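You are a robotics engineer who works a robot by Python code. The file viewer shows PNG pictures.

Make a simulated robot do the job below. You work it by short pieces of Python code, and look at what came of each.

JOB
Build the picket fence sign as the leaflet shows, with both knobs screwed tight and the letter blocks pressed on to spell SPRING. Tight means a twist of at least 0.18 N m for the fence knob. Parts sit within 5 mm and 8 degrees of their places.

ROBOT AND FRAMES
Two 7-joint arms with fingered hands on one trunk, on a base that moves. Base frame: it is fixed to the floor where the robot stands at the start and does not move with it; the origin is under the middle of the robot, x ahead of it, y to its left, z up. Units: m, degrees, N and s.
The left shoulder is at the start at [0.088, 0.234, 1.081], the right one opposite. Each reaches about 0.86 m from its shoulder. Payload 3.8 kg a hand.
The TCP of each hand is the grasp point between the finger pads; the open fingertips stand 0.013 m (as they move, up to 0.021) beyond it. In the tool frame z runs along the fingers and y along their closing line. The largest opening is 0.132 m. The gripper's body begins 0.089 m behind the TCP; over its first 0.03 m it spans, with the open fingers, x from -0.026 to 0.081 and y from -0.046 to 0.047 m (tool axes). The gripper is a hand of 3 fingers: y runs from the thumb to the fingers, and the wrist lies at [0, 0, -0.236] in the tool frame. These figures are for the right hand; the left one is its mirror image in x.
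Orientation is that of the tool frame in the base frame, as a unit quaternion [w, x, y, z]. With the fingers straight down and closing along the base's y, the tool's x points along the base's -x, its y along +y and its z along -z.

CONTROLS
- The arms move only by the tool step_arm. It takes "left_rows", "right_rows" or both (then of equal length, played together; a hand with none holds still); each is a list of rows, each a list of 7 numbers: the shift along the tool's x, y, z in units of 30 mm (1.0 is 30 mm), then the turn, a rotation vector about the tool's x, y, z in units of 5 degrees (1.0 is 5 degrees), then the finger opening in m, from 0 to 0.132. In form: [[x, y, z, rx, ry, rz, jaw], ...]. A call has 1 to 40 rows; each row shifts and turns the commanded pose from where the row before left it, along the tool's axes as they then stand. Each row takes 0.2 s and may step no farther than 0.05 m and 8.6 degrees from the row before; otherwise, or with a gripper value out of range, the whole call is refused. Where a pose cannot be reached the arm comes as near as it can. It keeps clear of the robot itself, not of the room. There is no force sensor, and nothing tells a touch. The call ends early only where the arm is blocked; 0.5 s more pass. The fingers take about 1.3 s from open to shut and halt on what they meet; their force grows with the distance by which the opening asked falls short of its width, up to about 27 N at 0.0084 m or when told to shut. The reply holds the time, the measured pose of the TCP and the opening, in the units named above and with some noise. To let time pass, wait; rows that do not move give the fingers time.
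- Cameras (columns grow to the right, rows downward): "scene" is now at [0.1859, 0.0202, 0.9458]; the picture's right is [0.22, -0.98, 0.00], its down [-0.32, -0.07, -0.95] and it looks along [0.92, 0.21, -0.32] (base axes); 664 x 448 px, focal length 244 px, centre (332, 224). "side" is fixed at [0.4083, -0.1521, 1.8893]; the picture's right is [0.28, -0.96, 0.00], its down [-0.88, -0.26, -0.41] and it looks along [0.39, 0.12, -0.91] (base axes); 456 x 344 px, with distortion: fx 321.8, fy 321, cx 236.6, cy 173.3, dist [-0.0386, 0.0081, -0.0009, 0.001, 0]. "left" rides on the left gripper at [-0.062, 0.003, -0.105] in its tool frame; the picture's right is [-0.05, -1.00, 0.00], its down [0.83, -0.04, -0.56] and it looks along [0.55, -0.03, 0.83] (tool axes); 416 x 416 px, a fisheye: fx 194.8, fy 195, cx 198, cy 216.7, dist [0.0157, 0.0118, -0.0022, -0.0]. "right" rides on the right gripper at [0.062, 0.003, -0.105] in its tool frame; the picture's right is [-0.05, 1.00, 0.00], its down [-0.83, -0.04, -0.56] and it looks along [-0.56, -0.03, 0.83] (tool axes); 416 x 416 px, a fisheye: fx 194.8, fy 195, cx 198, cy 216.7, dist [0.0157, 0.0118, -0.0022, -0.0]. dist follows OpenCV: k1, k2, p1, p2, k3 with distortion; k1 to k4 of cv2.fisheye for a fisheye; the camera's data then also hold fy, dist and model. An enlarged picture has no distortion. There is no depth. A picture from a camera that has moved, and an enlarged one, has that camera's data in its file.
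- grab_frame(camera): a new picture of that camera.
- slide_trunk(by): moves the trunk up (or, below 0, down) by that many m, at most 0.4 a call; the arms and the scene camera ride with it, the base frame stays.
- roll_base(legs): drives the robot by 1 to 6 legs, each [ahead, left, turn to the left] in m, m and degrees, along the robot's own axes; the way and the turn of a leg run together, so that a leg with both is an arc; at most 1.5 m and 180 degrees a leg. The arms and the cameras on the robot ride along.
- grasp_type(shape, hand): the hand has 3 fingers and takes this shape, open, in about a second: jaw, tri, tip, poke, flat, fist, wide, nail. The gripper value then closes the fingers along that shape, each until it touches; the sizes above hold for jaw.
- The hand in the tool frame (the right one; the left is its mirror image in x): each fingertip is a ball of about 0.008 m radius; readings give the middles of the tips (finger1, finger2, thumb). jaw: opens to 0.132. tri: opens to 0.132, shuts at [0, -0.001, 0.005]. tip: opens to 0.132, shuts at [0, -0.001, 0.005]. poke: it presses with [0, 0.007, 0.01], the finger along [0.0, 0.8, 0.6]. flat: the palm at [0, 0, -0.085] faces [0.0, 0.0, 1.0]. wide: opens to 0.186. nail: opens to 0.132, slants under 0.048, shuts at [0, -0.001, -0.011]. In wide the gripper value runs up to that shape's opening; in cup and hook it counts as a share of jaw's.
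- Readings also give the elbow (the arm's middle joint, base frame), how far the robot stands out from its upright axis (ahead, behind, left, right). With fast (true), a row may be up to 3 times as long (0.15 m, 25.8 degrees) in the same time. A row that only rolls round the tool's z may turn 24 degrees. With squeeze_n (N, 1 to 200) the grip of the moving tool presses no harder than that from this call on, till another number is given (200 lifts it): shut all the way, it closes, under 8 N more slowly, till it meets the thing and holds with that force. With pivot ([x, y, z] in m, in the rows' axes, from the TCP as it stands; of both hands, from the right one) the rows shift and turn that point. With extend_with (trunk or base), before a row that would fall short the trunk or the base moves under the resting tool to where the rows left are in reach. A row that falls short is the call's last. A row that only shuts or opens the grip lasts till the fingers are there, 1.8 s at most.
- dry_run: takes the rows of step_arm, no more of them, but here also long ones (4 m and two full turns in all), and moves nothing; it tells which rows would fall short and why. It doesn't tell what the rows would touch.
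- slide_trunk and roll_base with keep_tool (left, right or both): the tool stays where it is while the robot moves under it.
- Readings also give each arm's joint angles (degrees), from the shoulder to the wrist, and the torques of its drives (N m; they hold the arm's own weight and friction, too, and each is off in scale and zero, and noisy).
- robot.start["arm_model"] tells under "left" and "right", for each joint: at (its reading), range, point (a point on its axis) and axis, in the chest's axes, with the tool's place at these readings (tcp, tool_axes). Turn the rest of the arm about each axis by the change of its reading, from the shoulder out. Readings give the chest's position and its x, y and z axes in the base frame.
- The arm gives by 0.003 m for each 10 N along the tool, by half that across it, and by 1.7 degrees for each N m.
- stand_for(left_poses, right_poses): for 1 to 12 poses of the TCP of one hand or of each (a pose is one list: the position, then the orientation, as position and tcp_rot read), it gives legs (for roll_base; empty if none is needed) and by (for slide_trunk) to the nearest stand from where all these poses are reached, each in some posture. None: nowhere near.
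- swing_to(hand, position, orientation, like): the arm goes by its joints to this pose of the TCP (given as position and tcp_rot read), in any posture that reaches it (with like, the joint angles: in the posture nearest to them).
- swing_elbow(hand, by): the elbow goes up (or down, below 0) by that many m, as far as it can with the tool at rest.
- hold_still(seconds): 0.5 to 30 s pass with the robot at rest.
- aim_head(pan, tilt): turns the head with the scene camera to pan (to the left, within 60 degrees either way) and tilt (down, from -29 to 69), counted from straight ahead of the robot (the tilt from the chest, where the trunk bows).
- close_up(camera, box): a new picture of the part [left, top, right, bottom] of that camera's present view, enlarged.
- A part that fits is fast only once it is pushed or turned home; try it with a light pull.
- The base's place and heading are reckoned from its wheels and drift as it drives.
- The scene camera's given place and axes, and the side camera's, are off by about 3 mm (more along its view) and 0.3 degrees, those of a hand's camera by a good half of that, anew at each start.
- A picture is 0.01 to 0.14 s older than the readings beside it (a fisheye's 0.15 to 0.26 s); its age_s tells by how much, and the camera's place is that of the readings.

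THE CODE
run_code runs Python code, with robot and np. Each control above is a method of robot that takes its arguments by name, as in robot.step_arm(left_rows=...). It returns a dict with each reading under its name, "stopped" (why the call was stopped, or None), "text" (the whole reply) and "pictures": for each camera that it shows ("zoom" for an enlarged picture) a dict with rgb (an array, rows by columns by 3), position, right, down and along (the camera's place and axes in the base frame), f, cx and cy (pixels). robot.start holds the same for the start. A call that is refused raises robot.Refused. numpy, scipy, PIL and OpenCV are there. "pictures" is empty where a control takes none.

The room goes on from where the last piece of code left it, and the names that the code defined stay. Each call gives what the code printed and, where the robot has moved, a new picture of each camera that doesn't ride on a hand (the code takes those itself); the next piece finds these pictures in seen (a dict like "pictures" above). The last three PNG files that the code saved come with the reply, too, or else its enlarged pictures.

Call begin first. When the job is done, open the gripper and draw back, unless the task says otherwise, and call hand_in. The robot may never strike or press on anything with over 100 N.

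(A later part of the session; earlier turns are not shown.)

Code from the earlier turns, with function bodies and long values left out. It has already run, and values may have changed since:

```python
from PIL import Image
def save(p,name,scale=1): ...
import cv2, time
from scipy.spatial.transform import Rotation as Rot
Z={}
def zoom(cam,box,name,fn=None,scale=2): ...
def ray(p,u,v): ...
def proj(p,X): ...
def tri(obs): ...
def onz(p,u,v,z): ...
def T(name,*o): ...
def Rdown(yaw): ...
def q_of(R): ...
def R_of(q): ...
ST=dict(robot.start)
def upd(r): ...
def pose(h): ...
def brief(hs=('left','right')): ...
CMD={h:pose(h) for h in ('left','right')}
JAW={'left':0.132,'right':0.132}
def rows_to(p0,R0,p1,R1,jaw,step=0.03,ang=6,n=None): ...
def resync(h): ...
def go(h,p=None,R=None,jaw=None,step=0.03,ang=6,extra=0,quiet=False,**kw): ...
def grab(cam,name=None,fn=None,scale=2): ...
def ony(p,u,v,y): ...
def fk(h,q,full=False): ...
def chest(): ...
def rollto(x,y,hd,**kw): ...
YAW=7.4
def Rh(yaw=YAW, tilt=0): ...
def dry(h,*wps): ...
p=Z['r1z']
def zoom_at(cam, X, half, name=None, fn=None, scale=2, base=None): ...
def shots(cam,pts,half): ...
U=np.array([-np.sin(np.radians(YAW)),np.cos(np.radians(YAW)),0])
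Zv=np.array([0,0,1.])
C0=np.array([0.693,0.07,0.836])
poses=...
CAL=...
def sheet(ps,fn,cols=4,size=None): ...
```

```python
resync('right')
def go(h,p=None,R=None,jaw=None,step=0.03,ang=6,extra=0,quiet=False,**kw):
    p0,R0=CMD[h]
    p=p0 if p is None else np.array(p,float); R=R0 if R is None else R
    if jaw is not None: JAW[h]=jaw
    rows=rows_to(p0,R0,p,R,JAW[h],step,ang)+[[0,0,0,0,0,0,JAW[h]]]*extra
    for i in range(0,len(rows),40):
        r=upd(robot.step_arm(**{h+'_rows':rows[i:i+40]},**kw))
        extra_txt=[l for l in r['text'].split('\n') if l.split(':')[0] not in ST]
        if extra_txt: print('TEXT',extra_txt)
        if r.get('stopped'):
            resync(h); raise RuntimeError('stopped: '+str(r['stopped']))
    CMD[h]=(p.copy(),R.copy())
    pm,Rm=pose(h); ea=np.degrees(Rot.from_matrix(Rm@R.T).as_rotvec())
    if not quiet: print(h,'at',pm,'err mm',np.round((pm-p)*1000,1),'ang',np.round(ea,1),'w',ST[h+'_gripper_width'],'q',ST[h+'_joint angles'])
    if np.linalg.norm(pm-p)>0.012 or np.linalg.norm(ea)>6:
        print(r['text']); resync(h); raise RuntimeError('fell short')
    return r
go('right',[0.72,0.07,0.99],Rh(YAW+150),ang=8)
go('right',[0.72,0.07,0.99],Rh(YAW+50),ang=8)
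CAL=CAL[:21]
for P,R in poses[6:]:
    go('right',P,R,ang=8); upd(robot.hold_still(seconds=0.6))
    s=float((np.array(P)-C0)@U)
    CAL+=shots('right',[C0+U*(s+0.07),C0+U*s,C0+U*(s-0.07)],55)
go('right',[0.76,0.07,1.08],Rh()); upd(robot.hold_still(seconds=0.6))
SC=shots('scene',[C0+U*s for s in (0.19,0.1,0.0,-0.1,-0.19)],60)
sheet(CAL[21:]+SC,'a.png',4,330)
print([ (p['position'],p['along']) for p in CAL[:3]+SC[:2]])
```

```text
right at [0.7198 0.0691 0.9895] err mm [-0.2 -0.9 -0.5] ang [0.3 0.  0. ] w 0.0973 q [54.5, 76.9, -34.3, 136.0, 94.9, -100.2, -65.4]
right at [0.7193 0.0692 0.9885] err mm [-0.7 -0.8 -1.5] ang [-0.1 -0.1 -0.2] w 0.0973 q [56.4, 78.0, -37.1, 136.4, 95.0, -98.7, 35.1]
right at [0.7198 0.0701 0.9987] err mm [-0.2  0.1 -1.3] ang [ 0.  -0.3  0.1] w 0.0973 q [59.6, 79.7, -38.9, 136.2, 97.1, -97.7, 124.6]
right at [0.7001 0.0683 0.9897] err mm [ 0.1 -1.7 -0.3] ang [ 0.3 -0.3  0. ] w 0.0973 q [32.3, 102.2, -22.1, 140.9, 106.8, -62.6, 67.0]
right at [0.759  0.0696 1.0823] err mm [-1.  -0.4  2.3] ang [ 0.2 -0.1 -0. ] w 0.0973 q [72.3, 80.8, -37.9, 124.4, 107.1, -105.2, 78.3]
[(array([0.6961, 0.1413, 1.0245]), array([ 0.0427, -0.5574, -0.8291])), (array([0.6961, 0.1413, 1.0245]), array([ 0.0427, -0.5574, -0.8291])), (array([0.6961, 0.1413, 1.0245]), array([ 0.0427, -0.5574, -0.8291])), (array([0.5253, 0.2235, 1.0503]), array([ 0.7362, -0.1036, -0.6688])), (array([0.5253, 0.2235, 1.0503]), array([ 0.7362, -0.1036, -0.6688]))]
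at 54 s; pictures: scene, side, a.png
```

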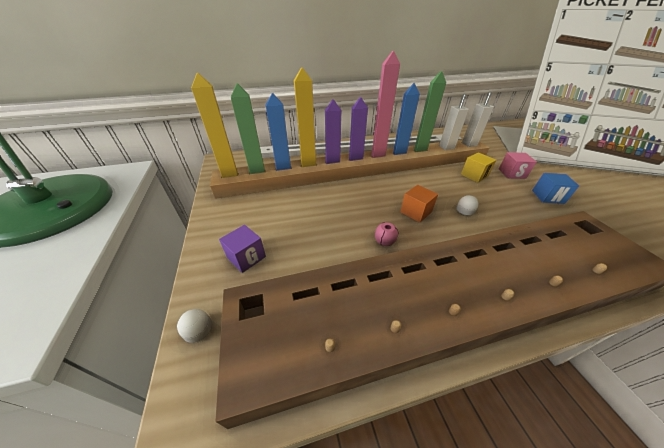

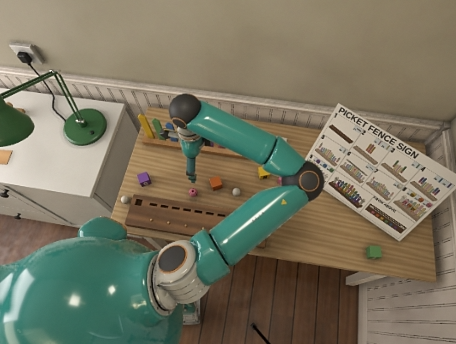

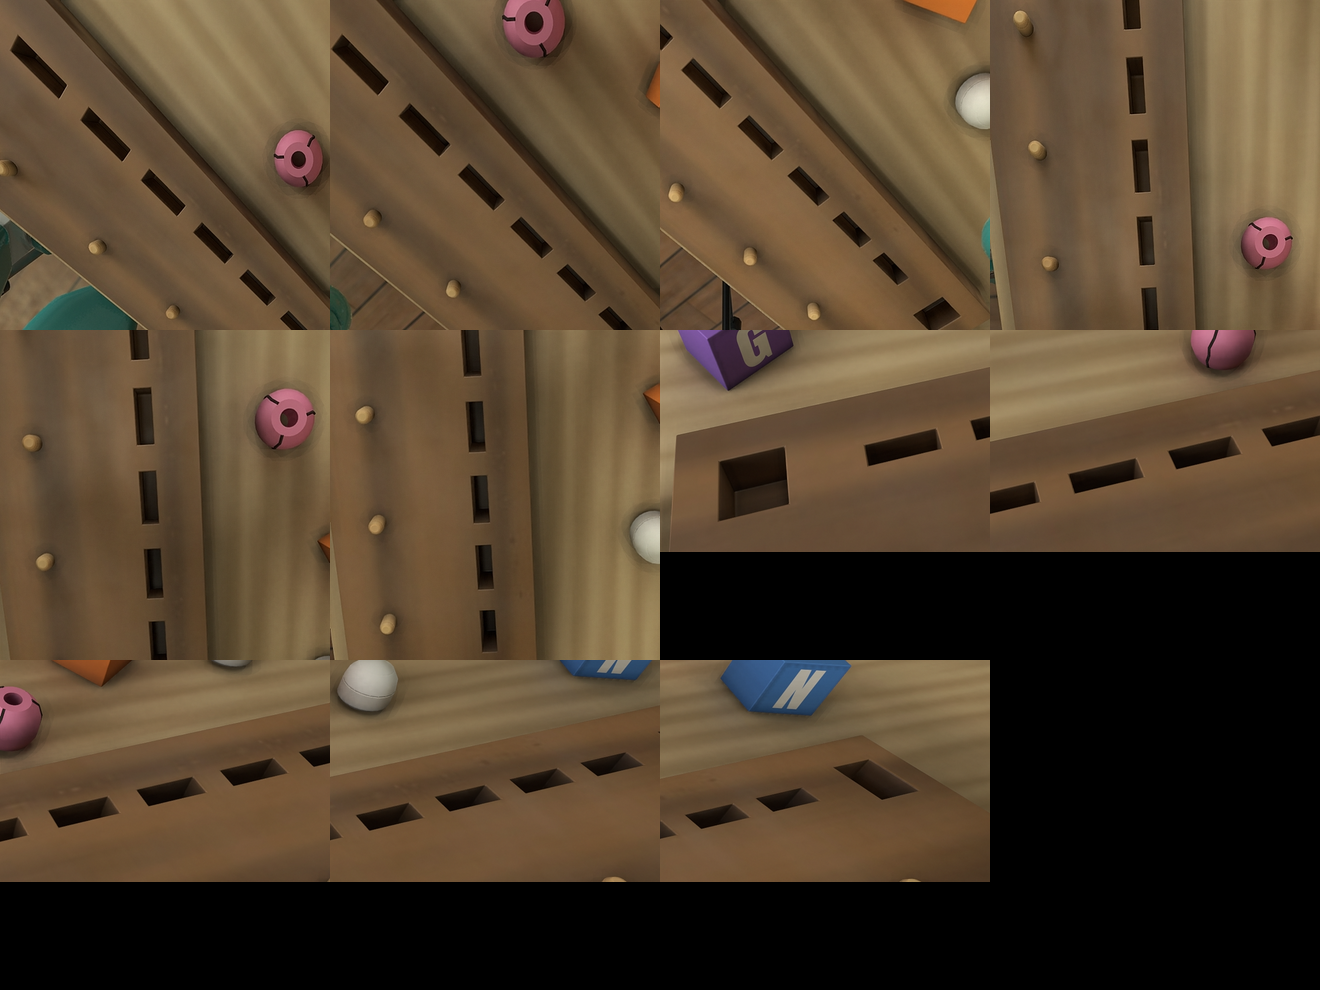

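```python
from scipy.optimize import least_squares
from scipy.ndimage import map_coordinates, gaussian_filter
OFF={'right':np.zeros(6),'scene':np.zeros(6),'left':np.zeros(6),'side':np.zeros(6)}
def corr(p,off=None):
    # camera dict with mount error applied (off: shift mm in cam axes, turn deg about cam axes)
    o=OFF[p['cam']] if off is None else off
    A=np.stack([p['right'],p['down'],p['along']],1); u_,_,vt=np.linalg.svd(A); A=u_@vt
    q=dict(p); q['position']=np.array(p['position'])+A@o[:3]/1000
    A2=A@Rot.from_rotvec(np.radians(o[3:6])).as_matrix()
    q['right'],q['down'],q['along']=A2[:,0],A2[:,1],A2[:,2]
    return q
def axes(yaw):
    c,s=np.cos(np.radians(yaw)),np.sin(np.radians(yaw)); return np.array([c,s,0]),np.array([-s,c,0])
def rect_edges(c,w,u,hw,hu):
    P=[c+w*hw+u*hu,c-w*hw+u*hu,c-w*hw-u*hu,c+w*hw-u*hu]
    return [(P[i],P[(i+1)%4],c) for i in range(4)]
def base_edges(b):
    x,y,z,yaw,pitch,L,Tk,Pp,Hs=b; w,u=axes(yaw); C=np.array([x,y,z])/1000; E=[]
    for k in range(-4,5): E+=rect_edges(C+u*k*pitch/1000,w,u,Tk/2000,L/2000)
    for s in(-1,1): E+=rect_edges(C+u*s*Pp/1000,w,u,Hs/2000,Hs/2000)
    return E
def gray(p):
    if 'g' not in p: p['g']=gaussian_filter(p['rgb'].astype(float)@np.array([0.6,0.3,0.1]),0.8)
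    return p['g']
def brownmask(p):
    if 'bm' not in p:
        a=gaussian_filter(p['rgb'].astype(float),(1,1,0)); p['bm']=(a[...,0]>a[...,1]*1.08)&(a[...,1]>a[...,2]*1.02)&(a[...,0]<a[...,1]*1.9)&(a[...,0]>55)
    return p['bm']
def find_edges(p,pc,E,rng,minc=14):
    g=gray(p); bm=brownmask(p); H,W=g.shape; out=[]
    for i,(A,B,c) in enumerate(E):
        if min((A-pc['position'])@pc['along'],(B-pc['position'])@pc['along'])<0.03: continue
        a,b,cc=proj(pc,[A,B,c]); d=b-a; ln=np.linalg.norm(d)
        if ln<8: continue
        n=np.array([-d[1],d[0]])/ln
        if n@(a-cc)<0: n=-n
        for t in np.linspace(0.2,0.8,max(2,min(6,int(ln/8)))):
            m=a+d*t
            if not(rng+6<m[0]<W-rng-6 and rng+6<m[1]<H-rng-6): continue
            s=np.arange(-rng,rng+0.01,0.25); pts=m[None]+s[:,None]*n
            pr=np.mean([map_coordinates(g,[pts[:,1]+o*d[1]/ln-0.5,pts[:,0]+o*d[0]/ln-0.5],order=1) for o in(-1,0,1)],0)
            gr=np.gradient(pr); gr=gaussian_filter(gr,2); j=int(np.argmax(gr))
            if j<3 or j>len(s)-4 or gr[j]*4*2.5<minc: continue
            dj=0.5*(gr[j-1]-gr[j+1])/(gr[j-1]-2*gr[j]+gr[j+1]-1e-12)
            e=m+n*(s[j]+dj*0.25); o=e+n*4
            if not bm[int(o[1]),int(o[0])]: continue
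            out.append((i,e[0],e[1]))
    return np.array(out)
def edge_res(pc,E,M):
    if len(M)==0: return np.zeros(0)
    idx=M[:,0].astype(int); A=np.array([E[i][0] for i in idx]); B=np.array([E[i][1] for i in idx])
    a=proj(pc,A); b=proj(pc,B); d=b-a; n=np.stack([-d[:,1],d[:,0]],1)/np.linalg.norm(d,axis=1)[:,None]
    dist=((A+B)/2-pc['position'])@pc['along']
    return ((M[:,1:]-a)*n).sum(1)*dist/pc['f']*1000   # mm
B=np.array([683,71,834,7.4,40,27,9,215,24.])
def fit_all(pics,B,rngs=(14,8,4,3),verbose=True):
    x=np.r_[B,OFF['right'],OFF['scene']]
    for rng in rngs:
        E=base_edges(x[:9]); offs=lambda x,p:(x[9:15] if p['cam']=='right' else x[15:21])
        Ms=[find_edges(p,corr(p,offs(x,p)),E,rng*(2 if p['cam']=='scene' and rng>4 else 1)) for p in pics]
        def f(x):
            E=base_edges(x[:9])
            return np.concatenate([edge_res(corr(p,offs(x,p)),E,M) for p,M in zip(pics,Ms)]+[x[9:12]/2*0.3,x[12:15]/0.2*0.3,x[15:18]/3*0.3,x[18:21]/0.3*0.3])
        s=least_squares(f,x,loss='soft_l1',f_scale=0.3); x=s.x
        if verbose: print(rng,len(s.fun),'med',np.median(abs(s.fun)).round(3),x.round(2))
    E=base_edges(x[:9])
    if verbose: print([ (len(M),float(np.sqrt(np.mean(edge_res(corr(p,offs(x,p)),E,M)**2)).round(2))) for p,M in zip(pics,Ms) if len(M)])
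    return x
x=fit_all(CAL+SC,B,(14,14,8,4,3))
def overlay(p,E,scale=2,color=(0,255,0),pc=None):
    pc=corr(p) if pc is None else pc
    im=np.array(Image.fromarray(p['rgb']).resize((int(p['rgb'].shape[1]*scale),int(p['rgb'].shape[0]*scale)),Image.LANCZOS))
    for e in E:
        if min((e[0]-pc['position'])@pc['along'],(e[1]-pc['position'])@pc['along'])<0.02: continue
        a,b=proj(pc,[e[0],e[1]])*scale-0.5
        if max(abs(a).max(),abs(b).max())>2e4: continue
        cv2.line(im,tuple(int(v) for v in np.round(a*16)),tuple(int(v) for v in np.round(b*16)),color,1,cv2.LINE_AA,4)
    return Image.fromarray(im)
B=x[:9]; OFF['right']=x[9:15]; OFF['scene']=x[15:21]
sheet([overlay(p,base_edges(B),1) for p in [CAL[0],CAL[5],CAL[6],CAL[13],CAL[16],CAL[19]]],'a.png',3)
sheet([overlay(p,base_edges(B),1) for p in SC[::2]],'b.png',2)
```

```text
14 2026 med 0.167 [682.73  72.59 832.34   7.47  39.87  26.84   8.8  212.17  22.87  -1.16  -3.38   0.98  -0.43   0.     0.08  -0.35   2.27   2.1   -0.08  -0.01  -0.15]
14 2046 med 0.167 [682.73  72.59 832.28   7.47  39.87  26.85   8.8  212.2   22.86  -1.16  -3.37   0.98  -0.42   0.     0.08  -0.32   2.3    2.05  -0.08  -0.02  -0.15]
8 2103 med 0.169 [682.73  72.59 832.23   7.47  39.88  26.85   8.8  212.24  22.88  -1.13  -3.35   0.97  -0.42  -0.     0.08  -0.33   2.35   2.01  -0.07  -0.02  -0.15]
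4 2040 med 0.133 [682.69  72.55 832.27   7.46  39.87  26.84   8.79 212.17  22.89  -1.16  -2.85   1.11  -0.33  -0.     0.08  -0.29   2.36   2.04  -0.07  -0.02  -0.14]
3 1981 med 0.127 [682.7   72.62 832.18   7.44  39.9   26.86   8.8  212.26  22.91  -1.24  -2.7    1.09  -0.29   0.02   0.12  -0.49   2.42   1.99  -0.06  -0.    -0.13]
[(46, 0.43), (54, 0.51), (67, 0.56), (44, 0.21), (54, 0.17), (57, 0.38), (58, 0.25), (62, 0.25), (77, 0.36), (70, 0.32), (66, 0.36), (40, 0.33), (20, 0.63), (21, 0.41), (21, 0.18), (81, 0.07), (68, 0.11), (58, 0.08), (53, 0.15), (49, 0.15), (64, 0.49), (84, 0.23), (85, 0.19), (92, 0.14), (66, 0.13), (65, 0.08), (76, 0.06), (52, 0.11), (72, 0.04), (83, 0.05), (91, 0.07), (73, 0.11)]
at 54 s; pictures: a.png, b.png
```

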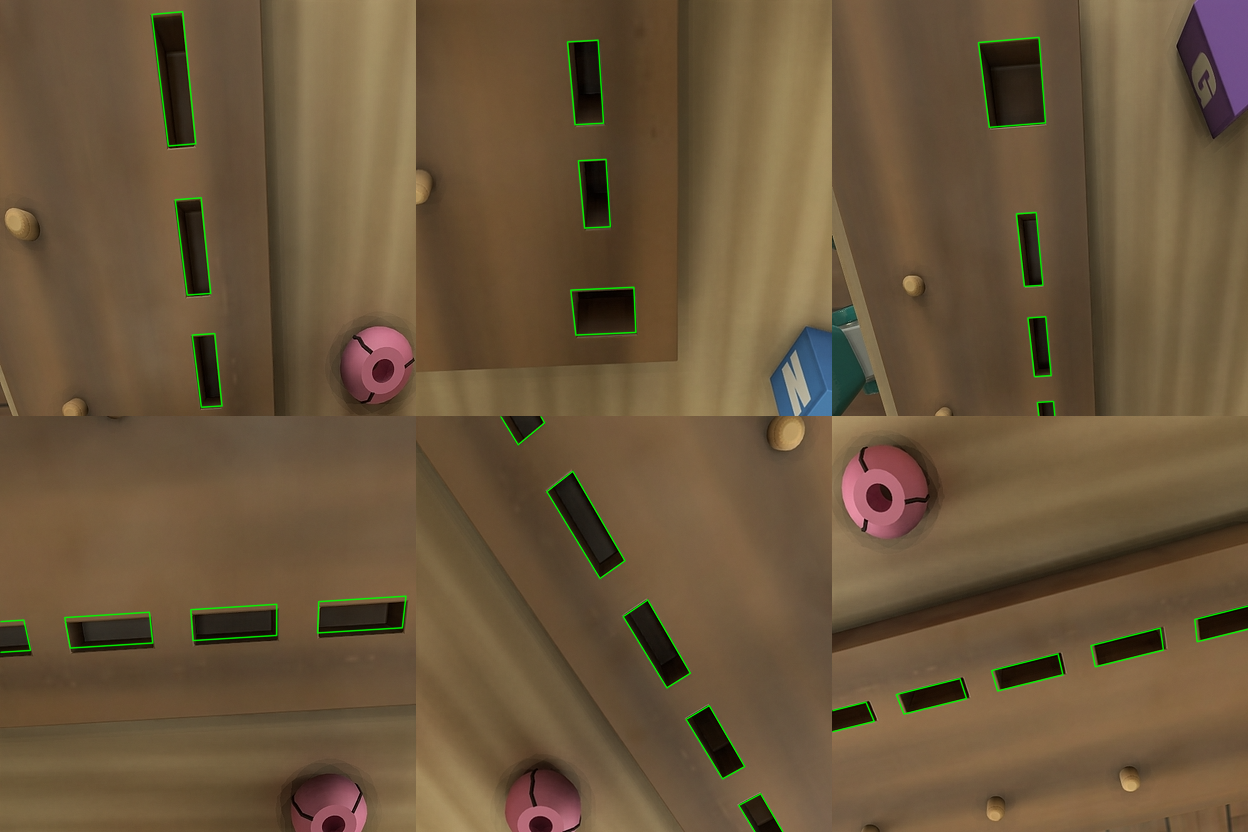

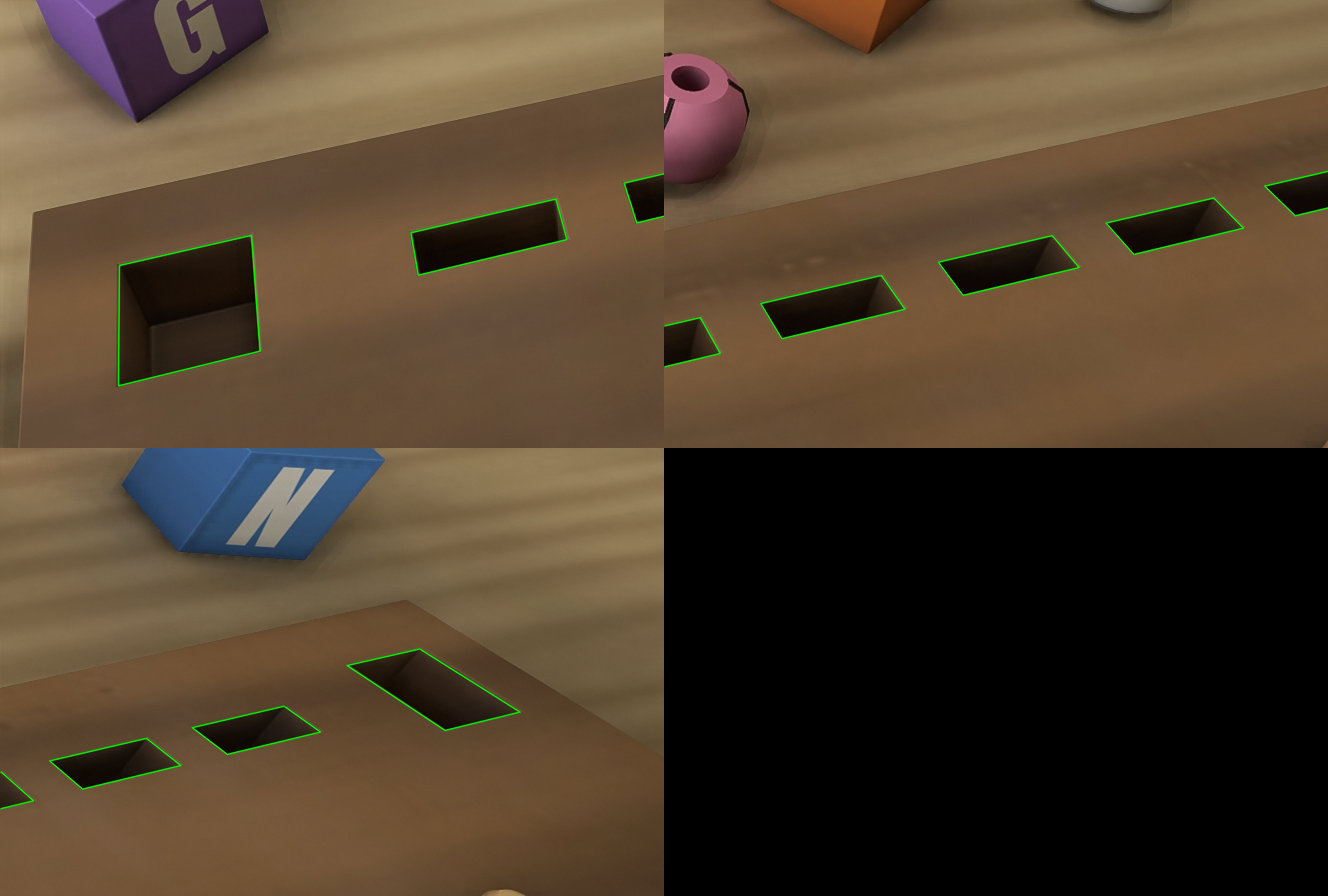

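```python
RK={n:np.array(v)+np.array([-0.006,0.005,-0.002]) for n,v in dict(y1=[0.9182,0.3392,0.9852],g1=[0.9239,0.2936,0.9704],b1=[0.9301,0.2483,0.9551],y2=[0.9358,0.2034,0.985],p1=[0.942,0.1579,0.9398],p2=[0.9475,0.1128,0.9399],pink=[0.9539,0.0675,0.9995],b2=[0.9599,0.022,0.9544],g2=[0.9658,-0.0233,0.9692],post1=[0.9724,-0.0828,0.9307],post2=[0.9798,-0.1371,0.9309]).items()}
go('right',[0.90,0.09,1.05],Rh(YAW+90),jaw=0.10,extra=2)
RP=shots('right',[RK['y1']-Zv*0.07,RK['y2']-Zv*0.07,RK['pink']-Zv*0.07,RK['post1']-Zv*0.05],60)
grab('right','r1','b.png')
SP=shots('scene',[RK['g1']-Zv*0.07,RK['p2']-Zv*0.04,RK['g2']-Zv*0.05],95)
sheet(RP,'a.png',2,620); sheet(SP,'c.png',2)
```

```text
right at [0.8998 0.0889 1.0496] err mm [-0.2 -1.1 -0.4] ang [0.1 0.1 0.3] w 0.0973 q [76.2, 68.3, -48.3, 93.1, 92.0, -105.0, -34.2]
at 57 s; pictures: scene, side, b.png, a.png, c.png
```

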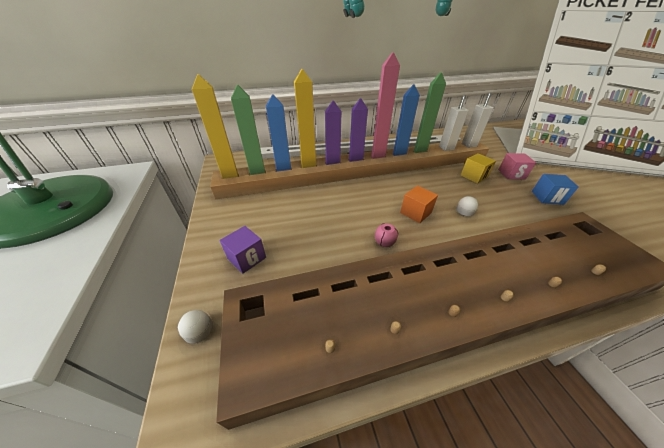

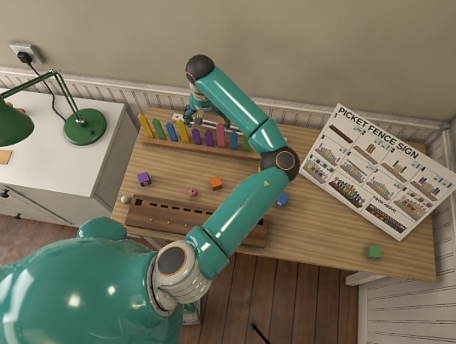

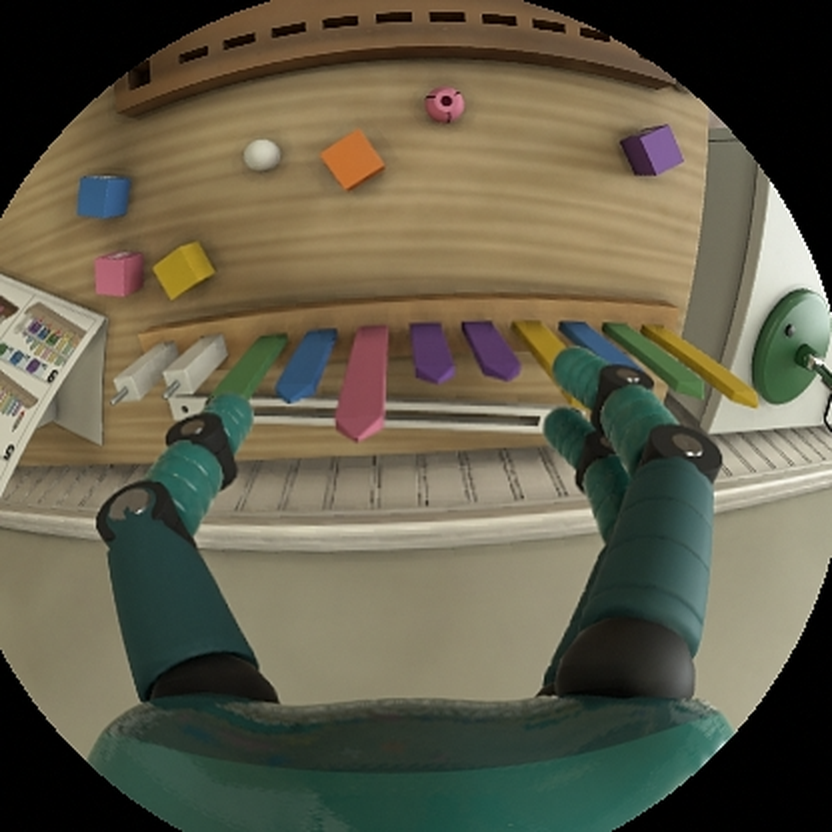

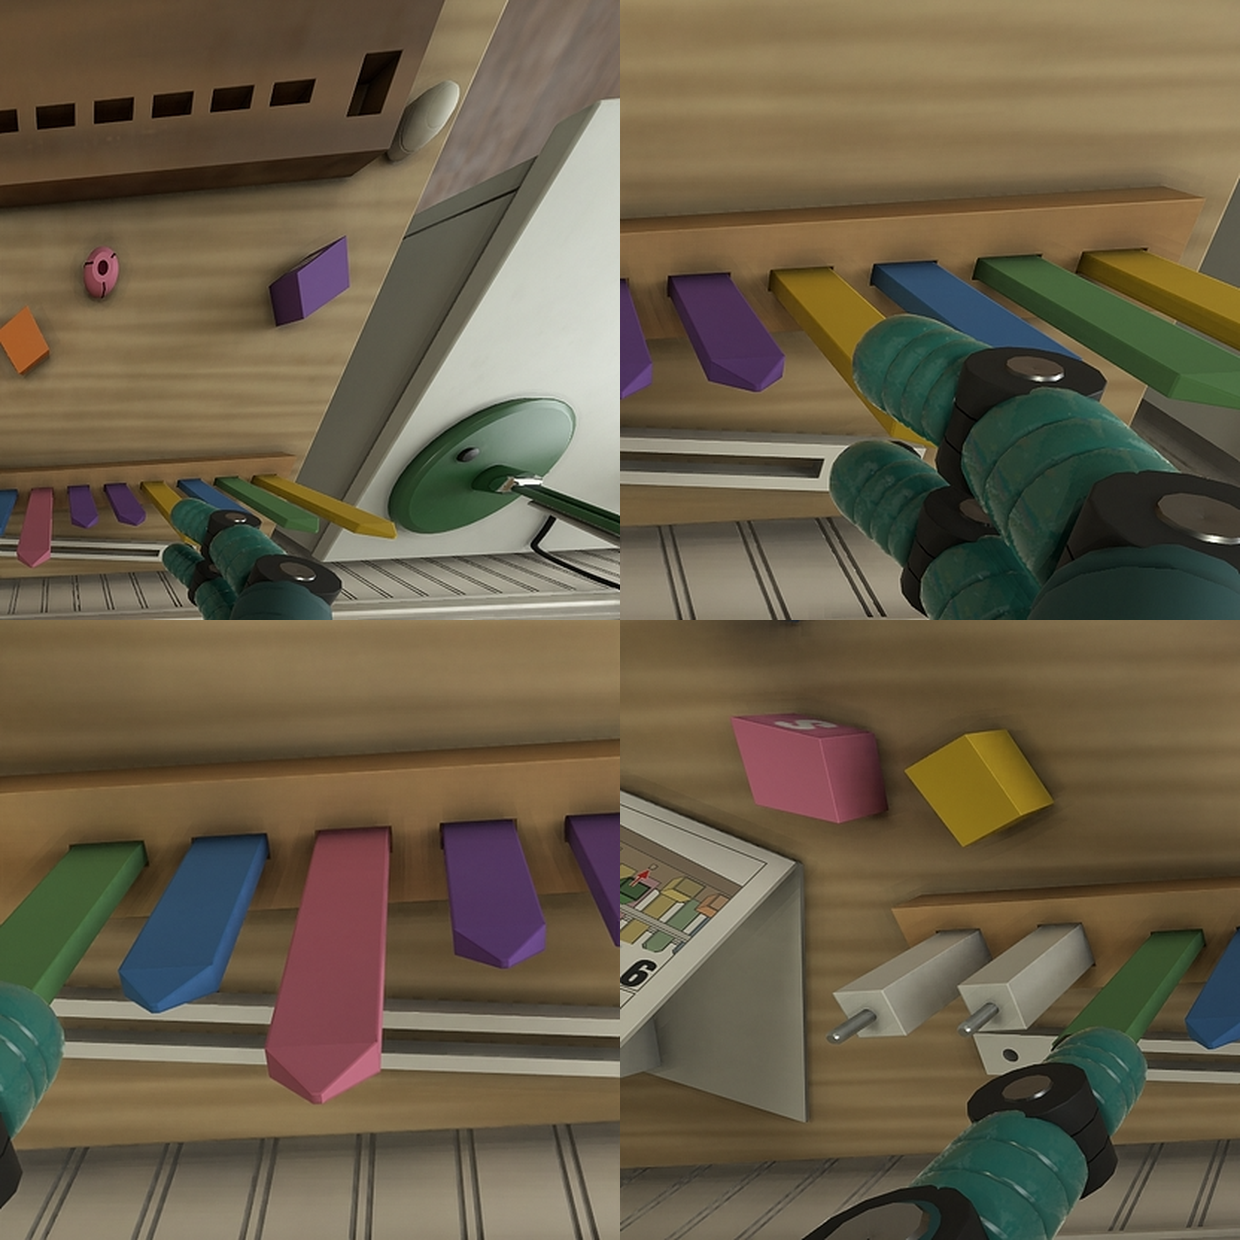

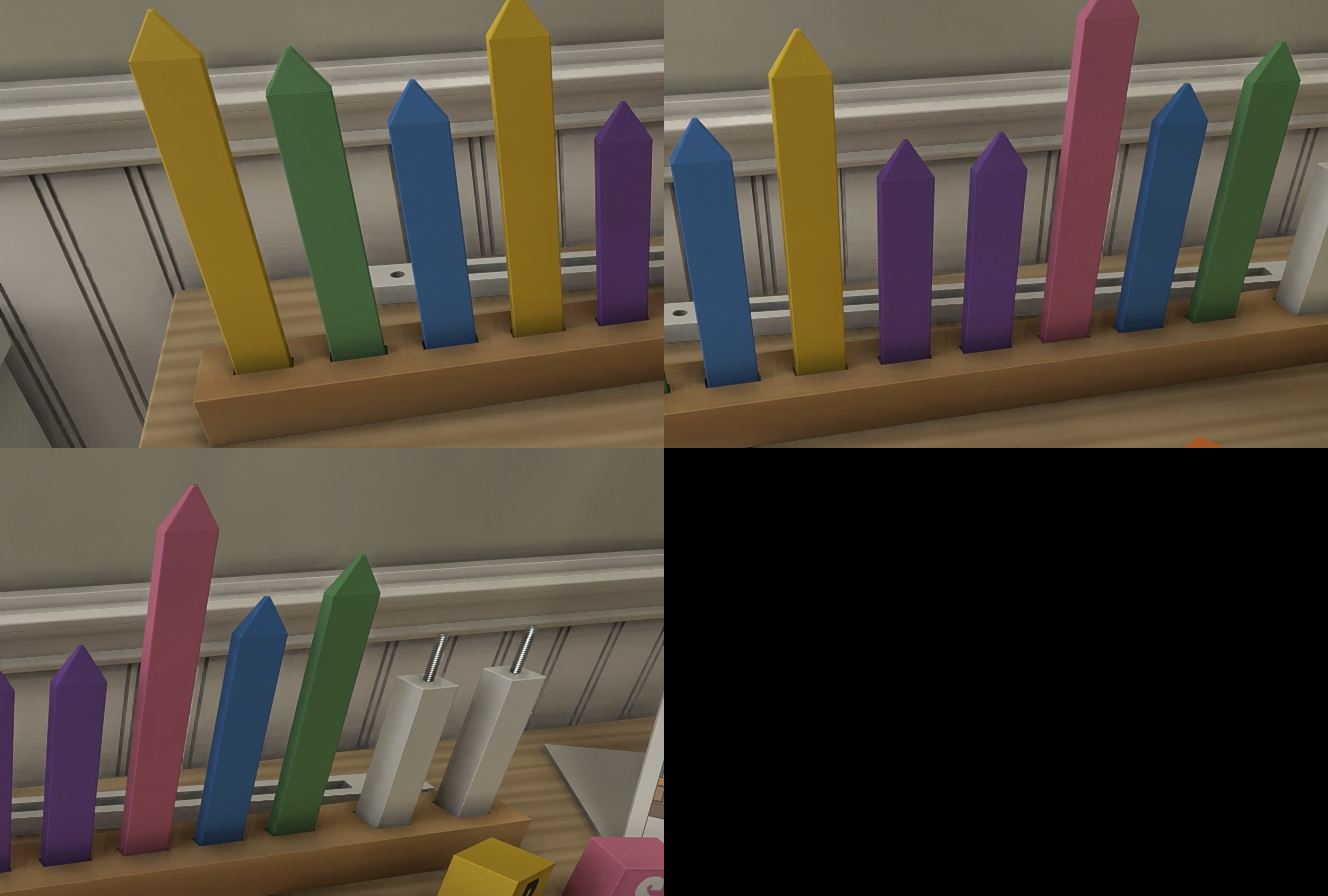

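```python
from scipy.spatial import ConvexHull
def smooth(p):
    if 'sm' not in p: p['sm']=gaussian_filter(p['rgb'].astype(float),(0.8,0.8,0))
    return p['sm']
def samp(p,pts):
    a=smooth(p); return np.stack([map_coordinates(a[...,c],[pts[...,1]-0.5,pts[...,0]-0.5],order=1,mode='nearest') for c in range(3)],-1)
def chroma(c): c=np.array(c,float)+4; return c/c.sum(-1,keepdims=True)
REF={'pink':(150,75,90),'yellow':(140,112,30),'green':(62,100,55),'blue':(48,80,115),'purple':(78,45,90),'orange':(170,80,25),'white':(150,146,130)}
TOL={'pink':0.065,'yellow':0.075,'green':0.06,'blue':0.09,'purple':0.075,'orange':0.08,'white':0.04}
def is_teal(c):
    h=chroma(c); return (h[...,0]<0.27)&(h[...,1]>0.35)&(h[...,2]>0.30)&(h[...,1]>h[...,2]-0.03)
def is_col(c,col): return (np.linalg.norm(chroma(c)-chroma(REF[col]),axis=-1)<TOL[col])&(c.sum(-1)>60)&~is_teal(c)
def sil_find(p,pc,Vw,col,rng,skip=None,spacing=10):
    H,W=p['rgb'].shape[:2]; out=[]
    dep=(Vw-pc['position'])@pc['along']
    if dep.min()<0.005: return np.zeros((0,5))
    uv=proj(pc,Vw); hv=ConvexHull(uv).vertices; cc=uv[hv].mean(0)
    s=np.arange(-rng-4,rng+4.01,0.25)
    for i,j in zip(hv,np.roll(hv,-1)):
        a,b=uv[i],uv[j]; d=b-a; ln=np.linalg.norm(d)
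        if ln<7: continue
        n=np.array([-d[1],d[0]])/ln
        if n@(a-cc)<0: n=-n
        k=int(min(60,max(3,ln/spacing))); m0=min(0.25,5/ln)
        for t in np.linspace(m0,1-m0,k):
            m=a+d*t
            if not(6<m[0]<W-6 and 6<m[1]<H-6): continue
            t3=t*dep[i]/(t*dep[i]+(1-t)*dep[j]); X=Vw[i]+(Vw[j]-Vw[i])*t3
            if skip is not None and skip(X): continue
            pts=m[None]+s[:,None]*n
            c=np.mean([samp(p,pts+o*d/ln) for o in(-1,0,1)],0)
            ins=is_col(c,col)
            cand=[q for q in range(14,len(s)-14) if ins[q] and not ins[q+1] and ins[q-10:q].all() and not ins[q+2:q+12].any()]
            if not cand: continue
            q=min(cand,key=lambda q:abs(s[q]))
            ci,co=c[q-9],c[q+10]
            if is_teal(co) or is_teal(c[q+13]): continue
            if not(3<pts[q,0]<W-3 and 3<pts[q,1]<H-3): continue
            dv=co-ci
            if np.linalg.norm(dv)<14: continue
            f=((c[q-9:q+11]-ci)@dv)/(dv@dv)
            e=s[q+10]-np.trapezoid(np.clip(f,-0.2,1.2),dx=0.25) if hasattr(np,'trapezoid') else s[q+10]-np.trapz(np.clip(f,-0.2,1.2),dx=0.25)
            P=m+n*e; out.append((i,j,P[0],P[1],(X-pc['position'])@pc['along']))
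    return np.array(out).reshape(-1,5)
def sil_res(pc,Vw,M):
    if len(M)==0: return np.zeros(0)
    uv=proj(pc,Vw); a=uv[M[:,0].astype(int)]; b=uv[M[:,1].astype(int)]; d=b-a
    n=np.stack([d[:,1],-d[:,0]],1)/np.linalg.norm(d,axis=1)[:,None]
    return ((M[:,2:4]-a)*n).sum(1)*M[:,4]/pc['f']*1000
def picketV(L,Wp=0.026,Tp=0.008,hp=0.016):
    # origin: middle of the foot; x across the thickness, y across the width, z up
    V=[[sx*Tp/2,sy*Wp/2,z] for z in(0,L-hp) for sx in(-1,1) for sy in(-1,1)]
    V+=[[sx*0.001,sy*0.001,L] for sx in(-1,1) for sy in(-1,1)]
    return np.array(V)
def Rz(a): return Rot.from_euler('z',a,degrees=True).as_matrix()
def fit_obj(pics,Vf,t0,R0,col,dims=(),dsig=(),rngs=(16,8,4),skip=None,tsig=(10,10,10),rsig=(3,3,3),pcs=None,verbose=True):
    pcs=[corr(p) for p in pics] if pcs is None else pcs
    x=np.r_[np.zeros(6),np.array(dims,float)]; x0=x.copy(); sig=np.r_[tsig,rsig,dsig]
    def world(x):
        R=Rot.from_rotvec(np.radians(x[3:6])).as_matrix()@R0; t=np.array(t0)+x[:3]/1000
        return Vf(*(x[6:]/1000))@R.T+t,t,R
    for rng in rngs:
        Vw=world(x)[0]; Ms=[sil_find(p,pc,Vw,col,rng,skip) for p,pc in zip(pics,pcs)]
        f=lambda x:np.concatenate([sil_res(pc,world(x)[0],M) for pc,M in zip(pcs,Ms)]+[(x-x0)/sig*0.3])
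        s=least_squares(f,x,loss='cauchy' if rng<10 else 'soft_l1',f_scale=0.3); x=s.x
    Vw,t,R=world(x)
    if verbose: print('fit d',x.round(2),'n/med',[(len(M),float(np.median(abs(sil_res(pc,Vw,M))).round(2)) if len(M) else None) for pc,M in zip(pcs,Ms)])
    return dict(t=t,R=R,Vw=Vw,dims=x[6:],Ms=Ms,pcs=pcs,pics=pics)
def hull_edges(pc,Vw):
    if ((Vw-pc['position'])@pc['along']).min()<0.005: return []
    hv=ConvexHull(proj(pc,Vw)).vertices; return [(Vw[i],Vw[j]) for i,j in zip(hv,np.roll(hv,-1))]
def show_fit(F,scale=1.5,extraE=()):
    ims=[]
    for p,pc,M in zip(F['pics'],F['pcs'],F['Ms']):
        im=np.array(overlay(p,hull_edges(pc,F['Vw'])+list(extraE),scale,pc=pc))
        for m in M: cv2.circle(im,(int(m[2]*scale),int(m[3]*scale)),1,(255,255,255),-1)
        ims.append(Image.fromarray(im))
    return ims
YAW=7.44; Wd,U=axes(YAW)
go('right',RK['pink']+Zv*0.035+U*0.0,Rh(),jaw=0.05,extra=2)
e1=shots('right',[RK['pink']-Zv*0.05],70)
L=0.19
F=fit_obj([RP[2],SP[2],SP[1]]+e1,lambda w,t,h:picketV(L,w,t,h),RK['pink']-Zv*L,Rz(YAW),'pink',dims=(26,8,16),dsig=(3,3,3),rngs=(24,16,8,4),skip=lambda X:X[2]<0.833)
print(F['t'],F['t']+F['R'][:,2]*L)
sheet(show_fit(F,1),'a.png',2)
```

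```text
right at [0.9479 0.0718 1.0326] err mm [ 0.  -0.7  0.1] ang [-0.1  0.1 -0. ] w 0.0498 q [77.8, 66.8, -51.9, 81.7, 89.2, -102.4, 46.2]
fit d [ 3.73  0.17 -2.4   0.08 -0.17 -0.07 25.86  7.9  16.35] n/med [(8, 1.69), (71, 0.09), (64, 0.08), (31, 0.08)]
[0.9516 0.0727 0.8051] [0.9511 0.0724 0.9951]
at 61 s; pictures: scene, side, a.png
```

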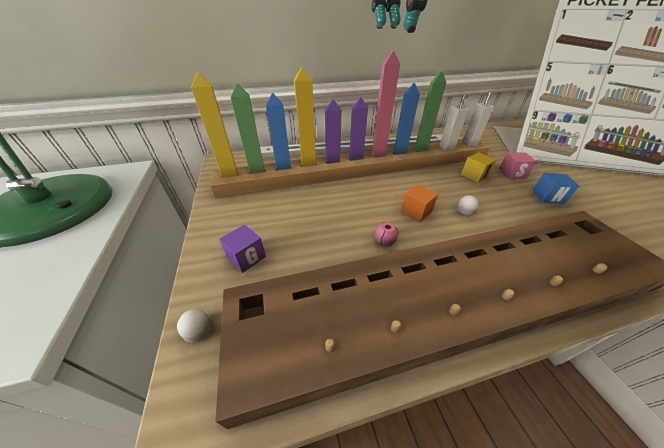

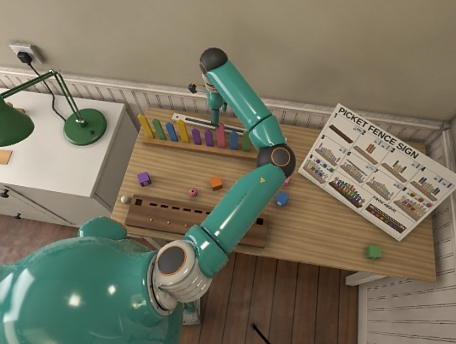

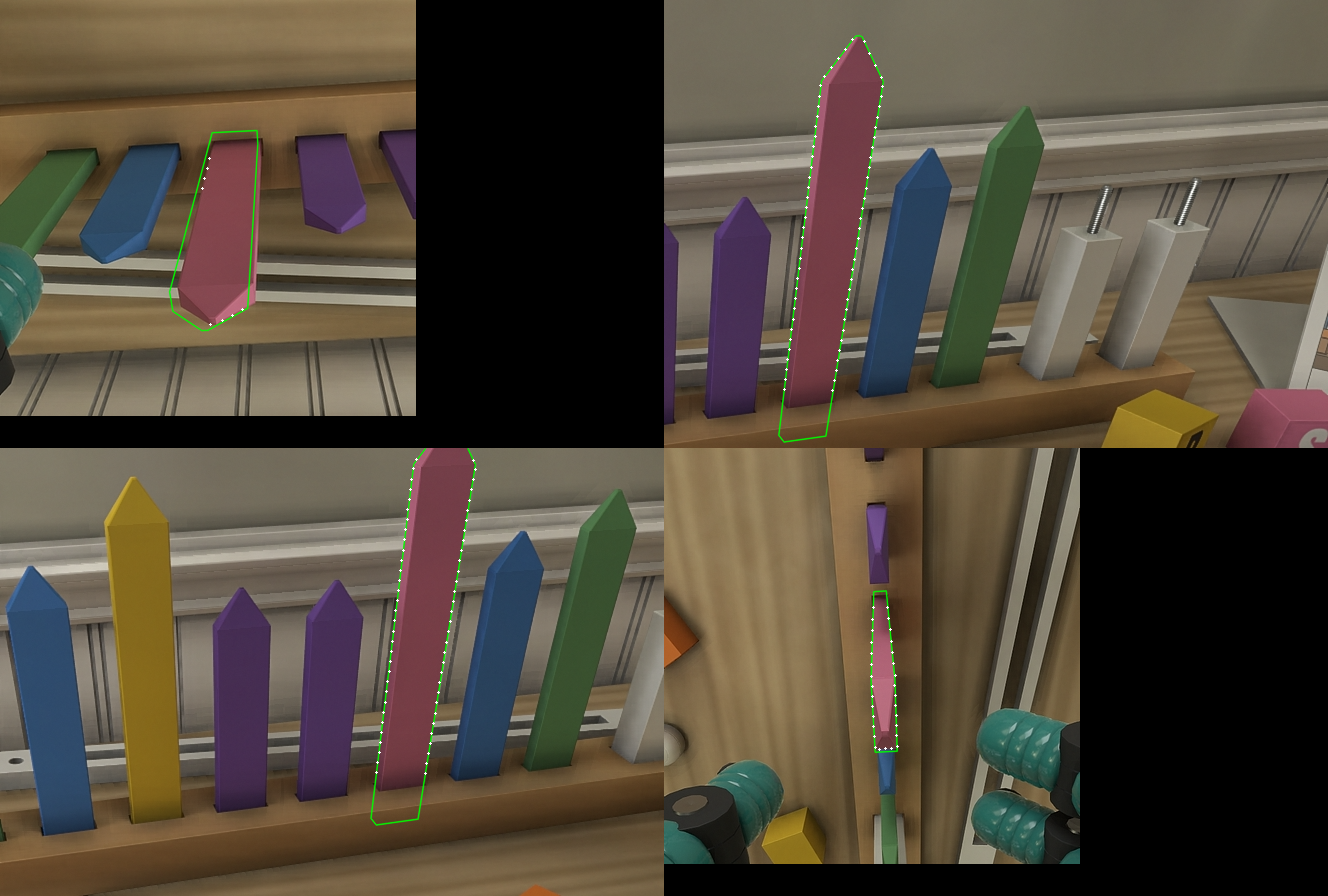

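```python
go('right',[0.85,0.07,1.05])
ims=[]
for sh in ('tri','tip','nail','jaw'):
    r=upd(robot.grasp_type(shape=sh,hand='right')); JAW['right']=0.132
    for j in (0.03,0.008):
        go('right',jaw=j,extra=2,quiet=True); print(sh,j,ST['right_gripper_width'],ST['right_fingertips'])
    b=grab('scene'); ims.append(zoom_at('scene',pose('right')[0]+Zv*0.0,70,base=b)); ims.append(zoom_at('right',pose('right')[0],70))
sheet(ims,'a.png',4,340)
```

```text
right at [0.8493 0.0691 1.0492] err mm [-0.7 -0.9 -0.8] ang [-0.1 -0.1 -0. ] w 0.05 q [73.1, 76.3, -46.5, 107.2, 97.0, -102.8, 63.1]
tri 0.03 0.0286 [[0.0113, 0.0222, 0.0056], [-0.0125, 0.0219, 0.005], [-0.0004, -0.0238, 0.0037]]
tri 0.008 0.0083 [[0.0115, 0.0108, 0.0056], [-0.0115, 0.0112, 0.0053], [0.0, -0.011, 0.0043]]
tip 0.03 0.0311 [[0.0121, 0.0232, 0.0055], [-0.0122, 0.0233, 0.0042], [0.0002, -0.0242, 0.0043]]
tip 0.008 0.0084 [[0.0123, 0.0105, 0.0046], [-0.0117, 0.0122, 0.0052], [0.0012, -0.0124, 0.0039]]
nail 0.03 0.0315 [[0.0115, 0.023, -0.0115], [-0.0116, 0.0224, -0.0113], [0.0, -0.0252, -0.0127]]
nail 0.008 0.0074 [[0.0126, 0.0122, -0.0113], [-0.0117, 0.012, -0.0107], [0.0004, -0.0129, -0.0116]]
jaw 0.03 0.0293 [[0.0117, 0.0213, 0.0053], [-0.0117, 0.023, 0.0048], [0.0007, -0.0241, 0.0036]]
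jaw 0.008 0.0081 [[0.0126, 0.0121, 0.0055], [-0.0123, 0.0123, 0.0046], [0.0, -0.0131, 0.0039]]
at 83 s; pictures: scene, side, a.png
```

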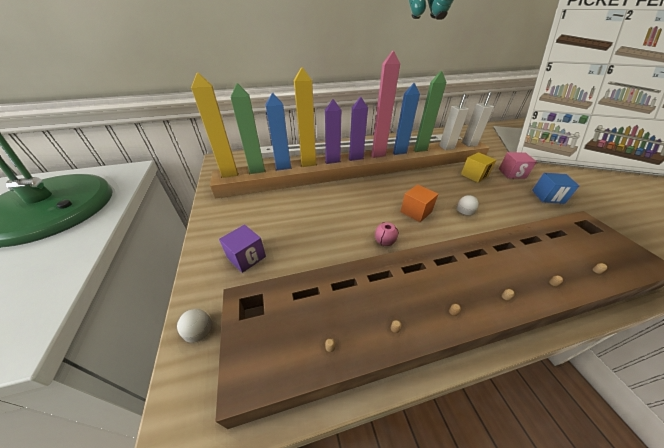

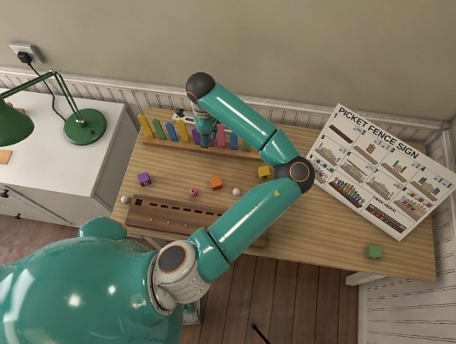

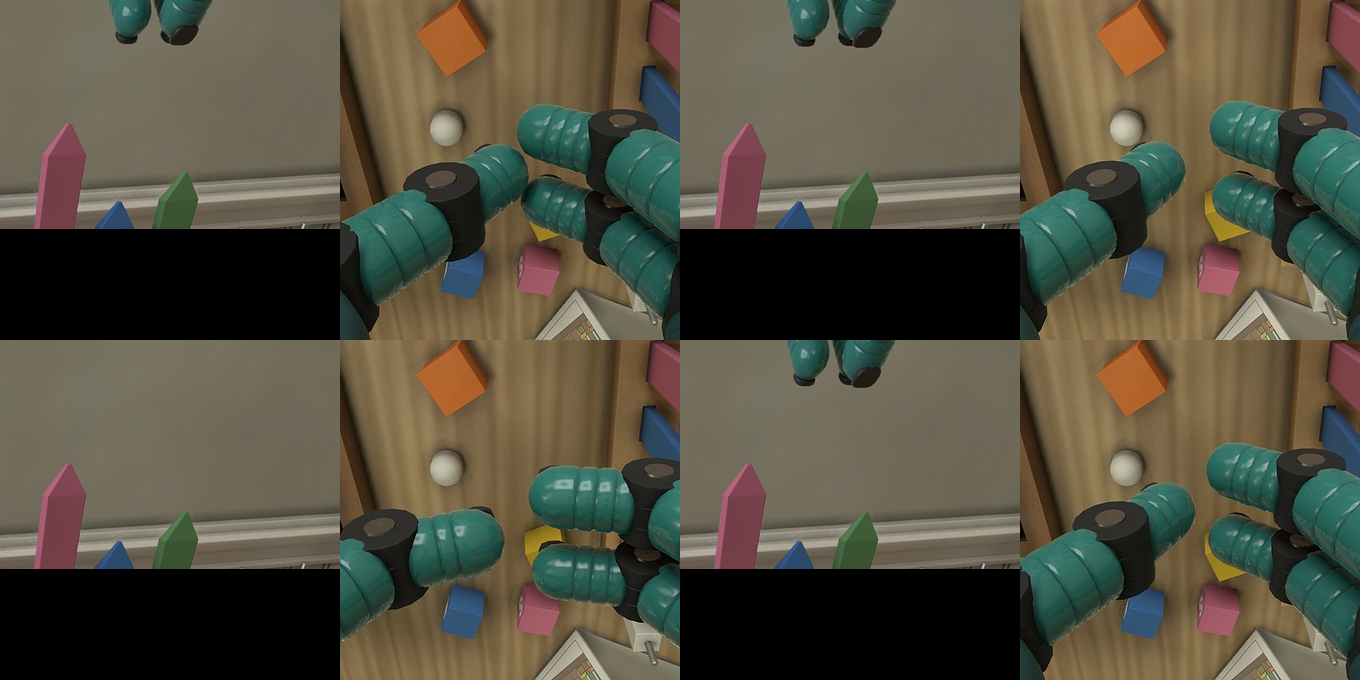

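```python
def fine(h,p,R=None,tol=0.0004,n=3,**kw):
    # go, then trim the aim until the reading is at p
    p=np.array(p,float); R=CMD[h][1] if R is None else R
    go(h,p,R,quiet=True,**kw)
    for i in range(n):
        pm,Rm=pose(h); e=p-pm
        if np.abs(e).max()<tol: break
        go(h,CMD[h][0]+e*0.9,R,quiet=True)
    pm,Rm=pose(h); print(h,'fine',pm,'err',np.round((pm-p)*1000,1),'ang',np.round(np.degrees(Rot.from_matrix(Rm@R.T).as_rotvec()),1),'w',ST[h+'_gripper_width'])
G=np.array([0.9512,0.0725,0.955])
go('right',G+Zv*0.07,Rh(),jaw=0.04)
fine('right',G,step=0.02)
a=shots('right',[G-Zv*0.02],70); b=shots('scene',[G-Zv*0.01],60)
F=fit_obj(a+b,lambda:picketV(0.19),F['t'],F['R'],'pink',rngs=(10,5,4),skip=lambda X:X[2]<0.833,rsig=(.3,.3,.3))
P,R=pose('right'); print('picket at grip height, tool frame',R.T@(F['t']+F['R'][:,2]*0.15-P), ST['right_fingertips'])
sheet(show_fit(F,1.4),'a.png',2)
```

```text
right at [0.9509 0.0714 1.024 ] err mm [-0.3 -1.1 -1. ] ang [-0.   0.2  0.1] w 0.0398 q [76.3, 66.0, -50.7, 81.0, 87.9, -102.4, 45.4]
right fine [0.9514 0.0728 0.9561] err [0.2 0.3 1.1] ang [ 0.1 -0.1  0.1] w 0.0399
fit d [-0.79  0.29 -0.17 -0.02  0.11  0.1 ] n/med [(56, 0.12), (66, 0.05)]
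picket at grip height, tool frame [ 0.0001 -0.0007  0.0012] [[0.0118, 0.0287, 0.0048], [-0.0121, 0.027, 0.0053], [-0.0002, -0.0293, 0.0032]]
at 87 s; pictures: scene, side, a.png
```

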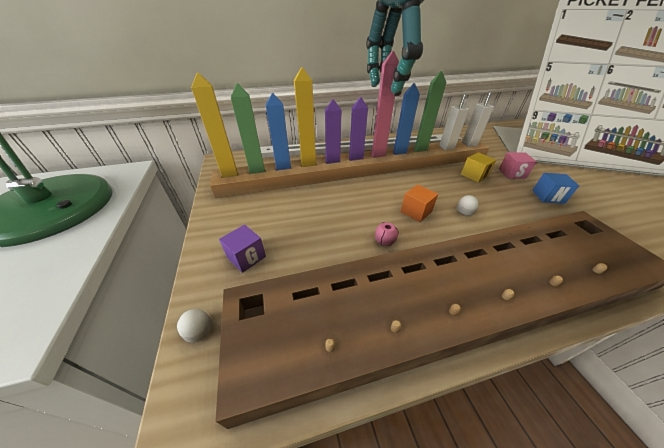

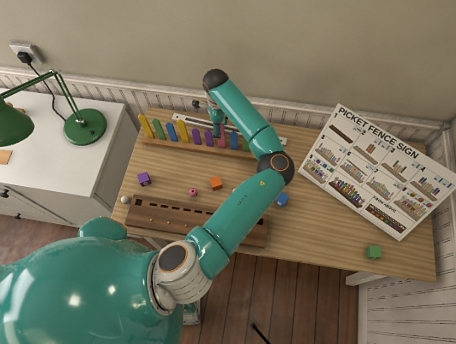

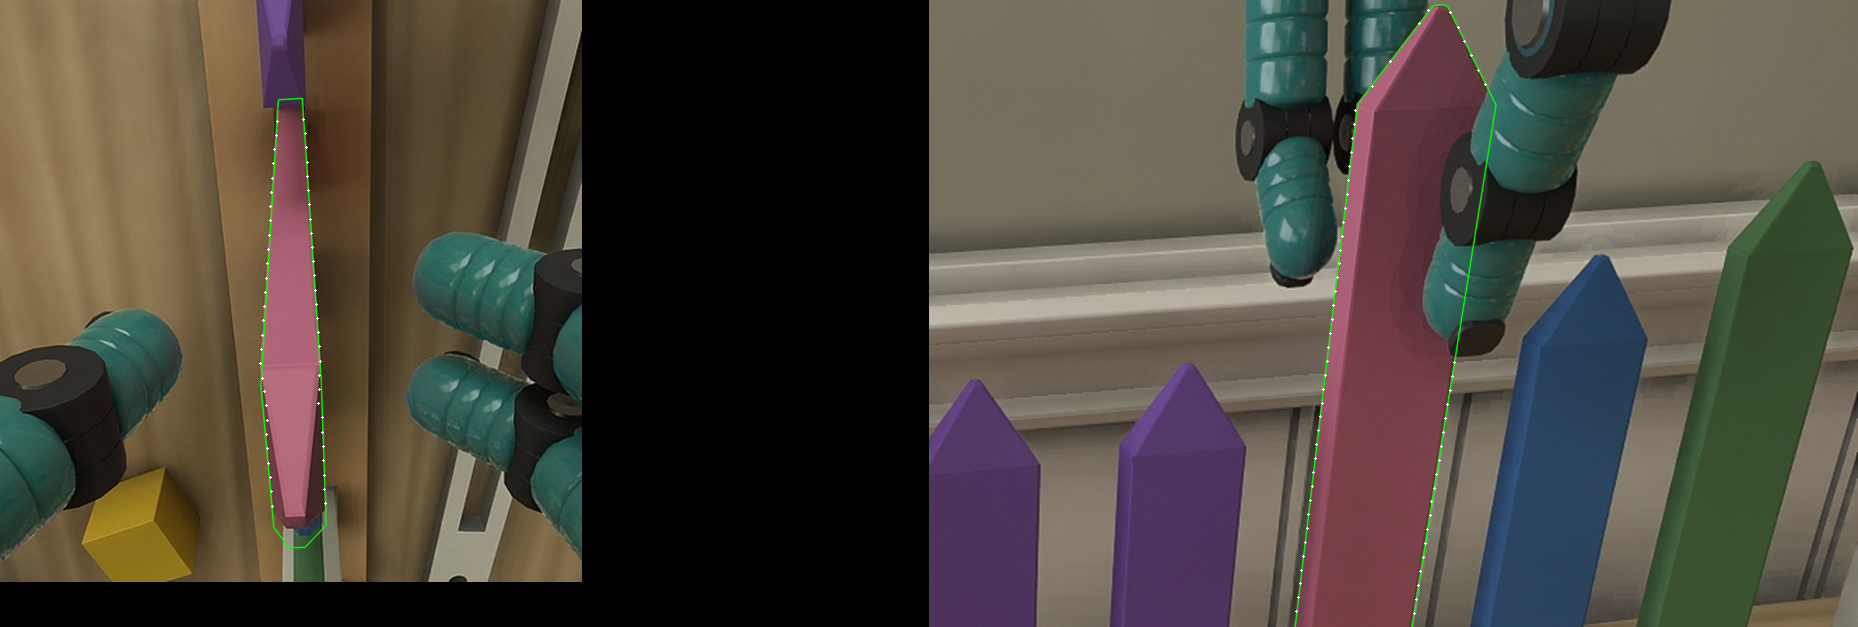

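```python
def tips_world(h='right'):
    P,R=pose(h); return np.array(ST[h+'_fingertips'])@R.T+P
def sphere_edges(pc,c,r,n=36):
    d=c-pc['position']; D=np.linalg.norm(d); d=d/D; a=np.cross(d,[0.3,0.5,0.8]); a/=np.linalg.norm(a); b=np.cross(d,a)
    rr=r*np.sqrt(1-(r/D)**2); c2=c-d*r*r/D
    P=[c2+rr*(a*np.cos(t)+b*np.sin(t)) for t in np.linspace(0,2*np.pi,n+1)]
    return list(zip(P[:-1],P[1:]))
ims=[]
for p in a+b:
    pc=corr(p); E=sum([sphere_edges(pc,c,0.008) for c in tips_world()],[])
    ims.append(overlay(p,E,2))
ims[0].save('a.png'); ims[1].save('b.png')
```

```text
at 87 s; pictures: a.png, b.png
```

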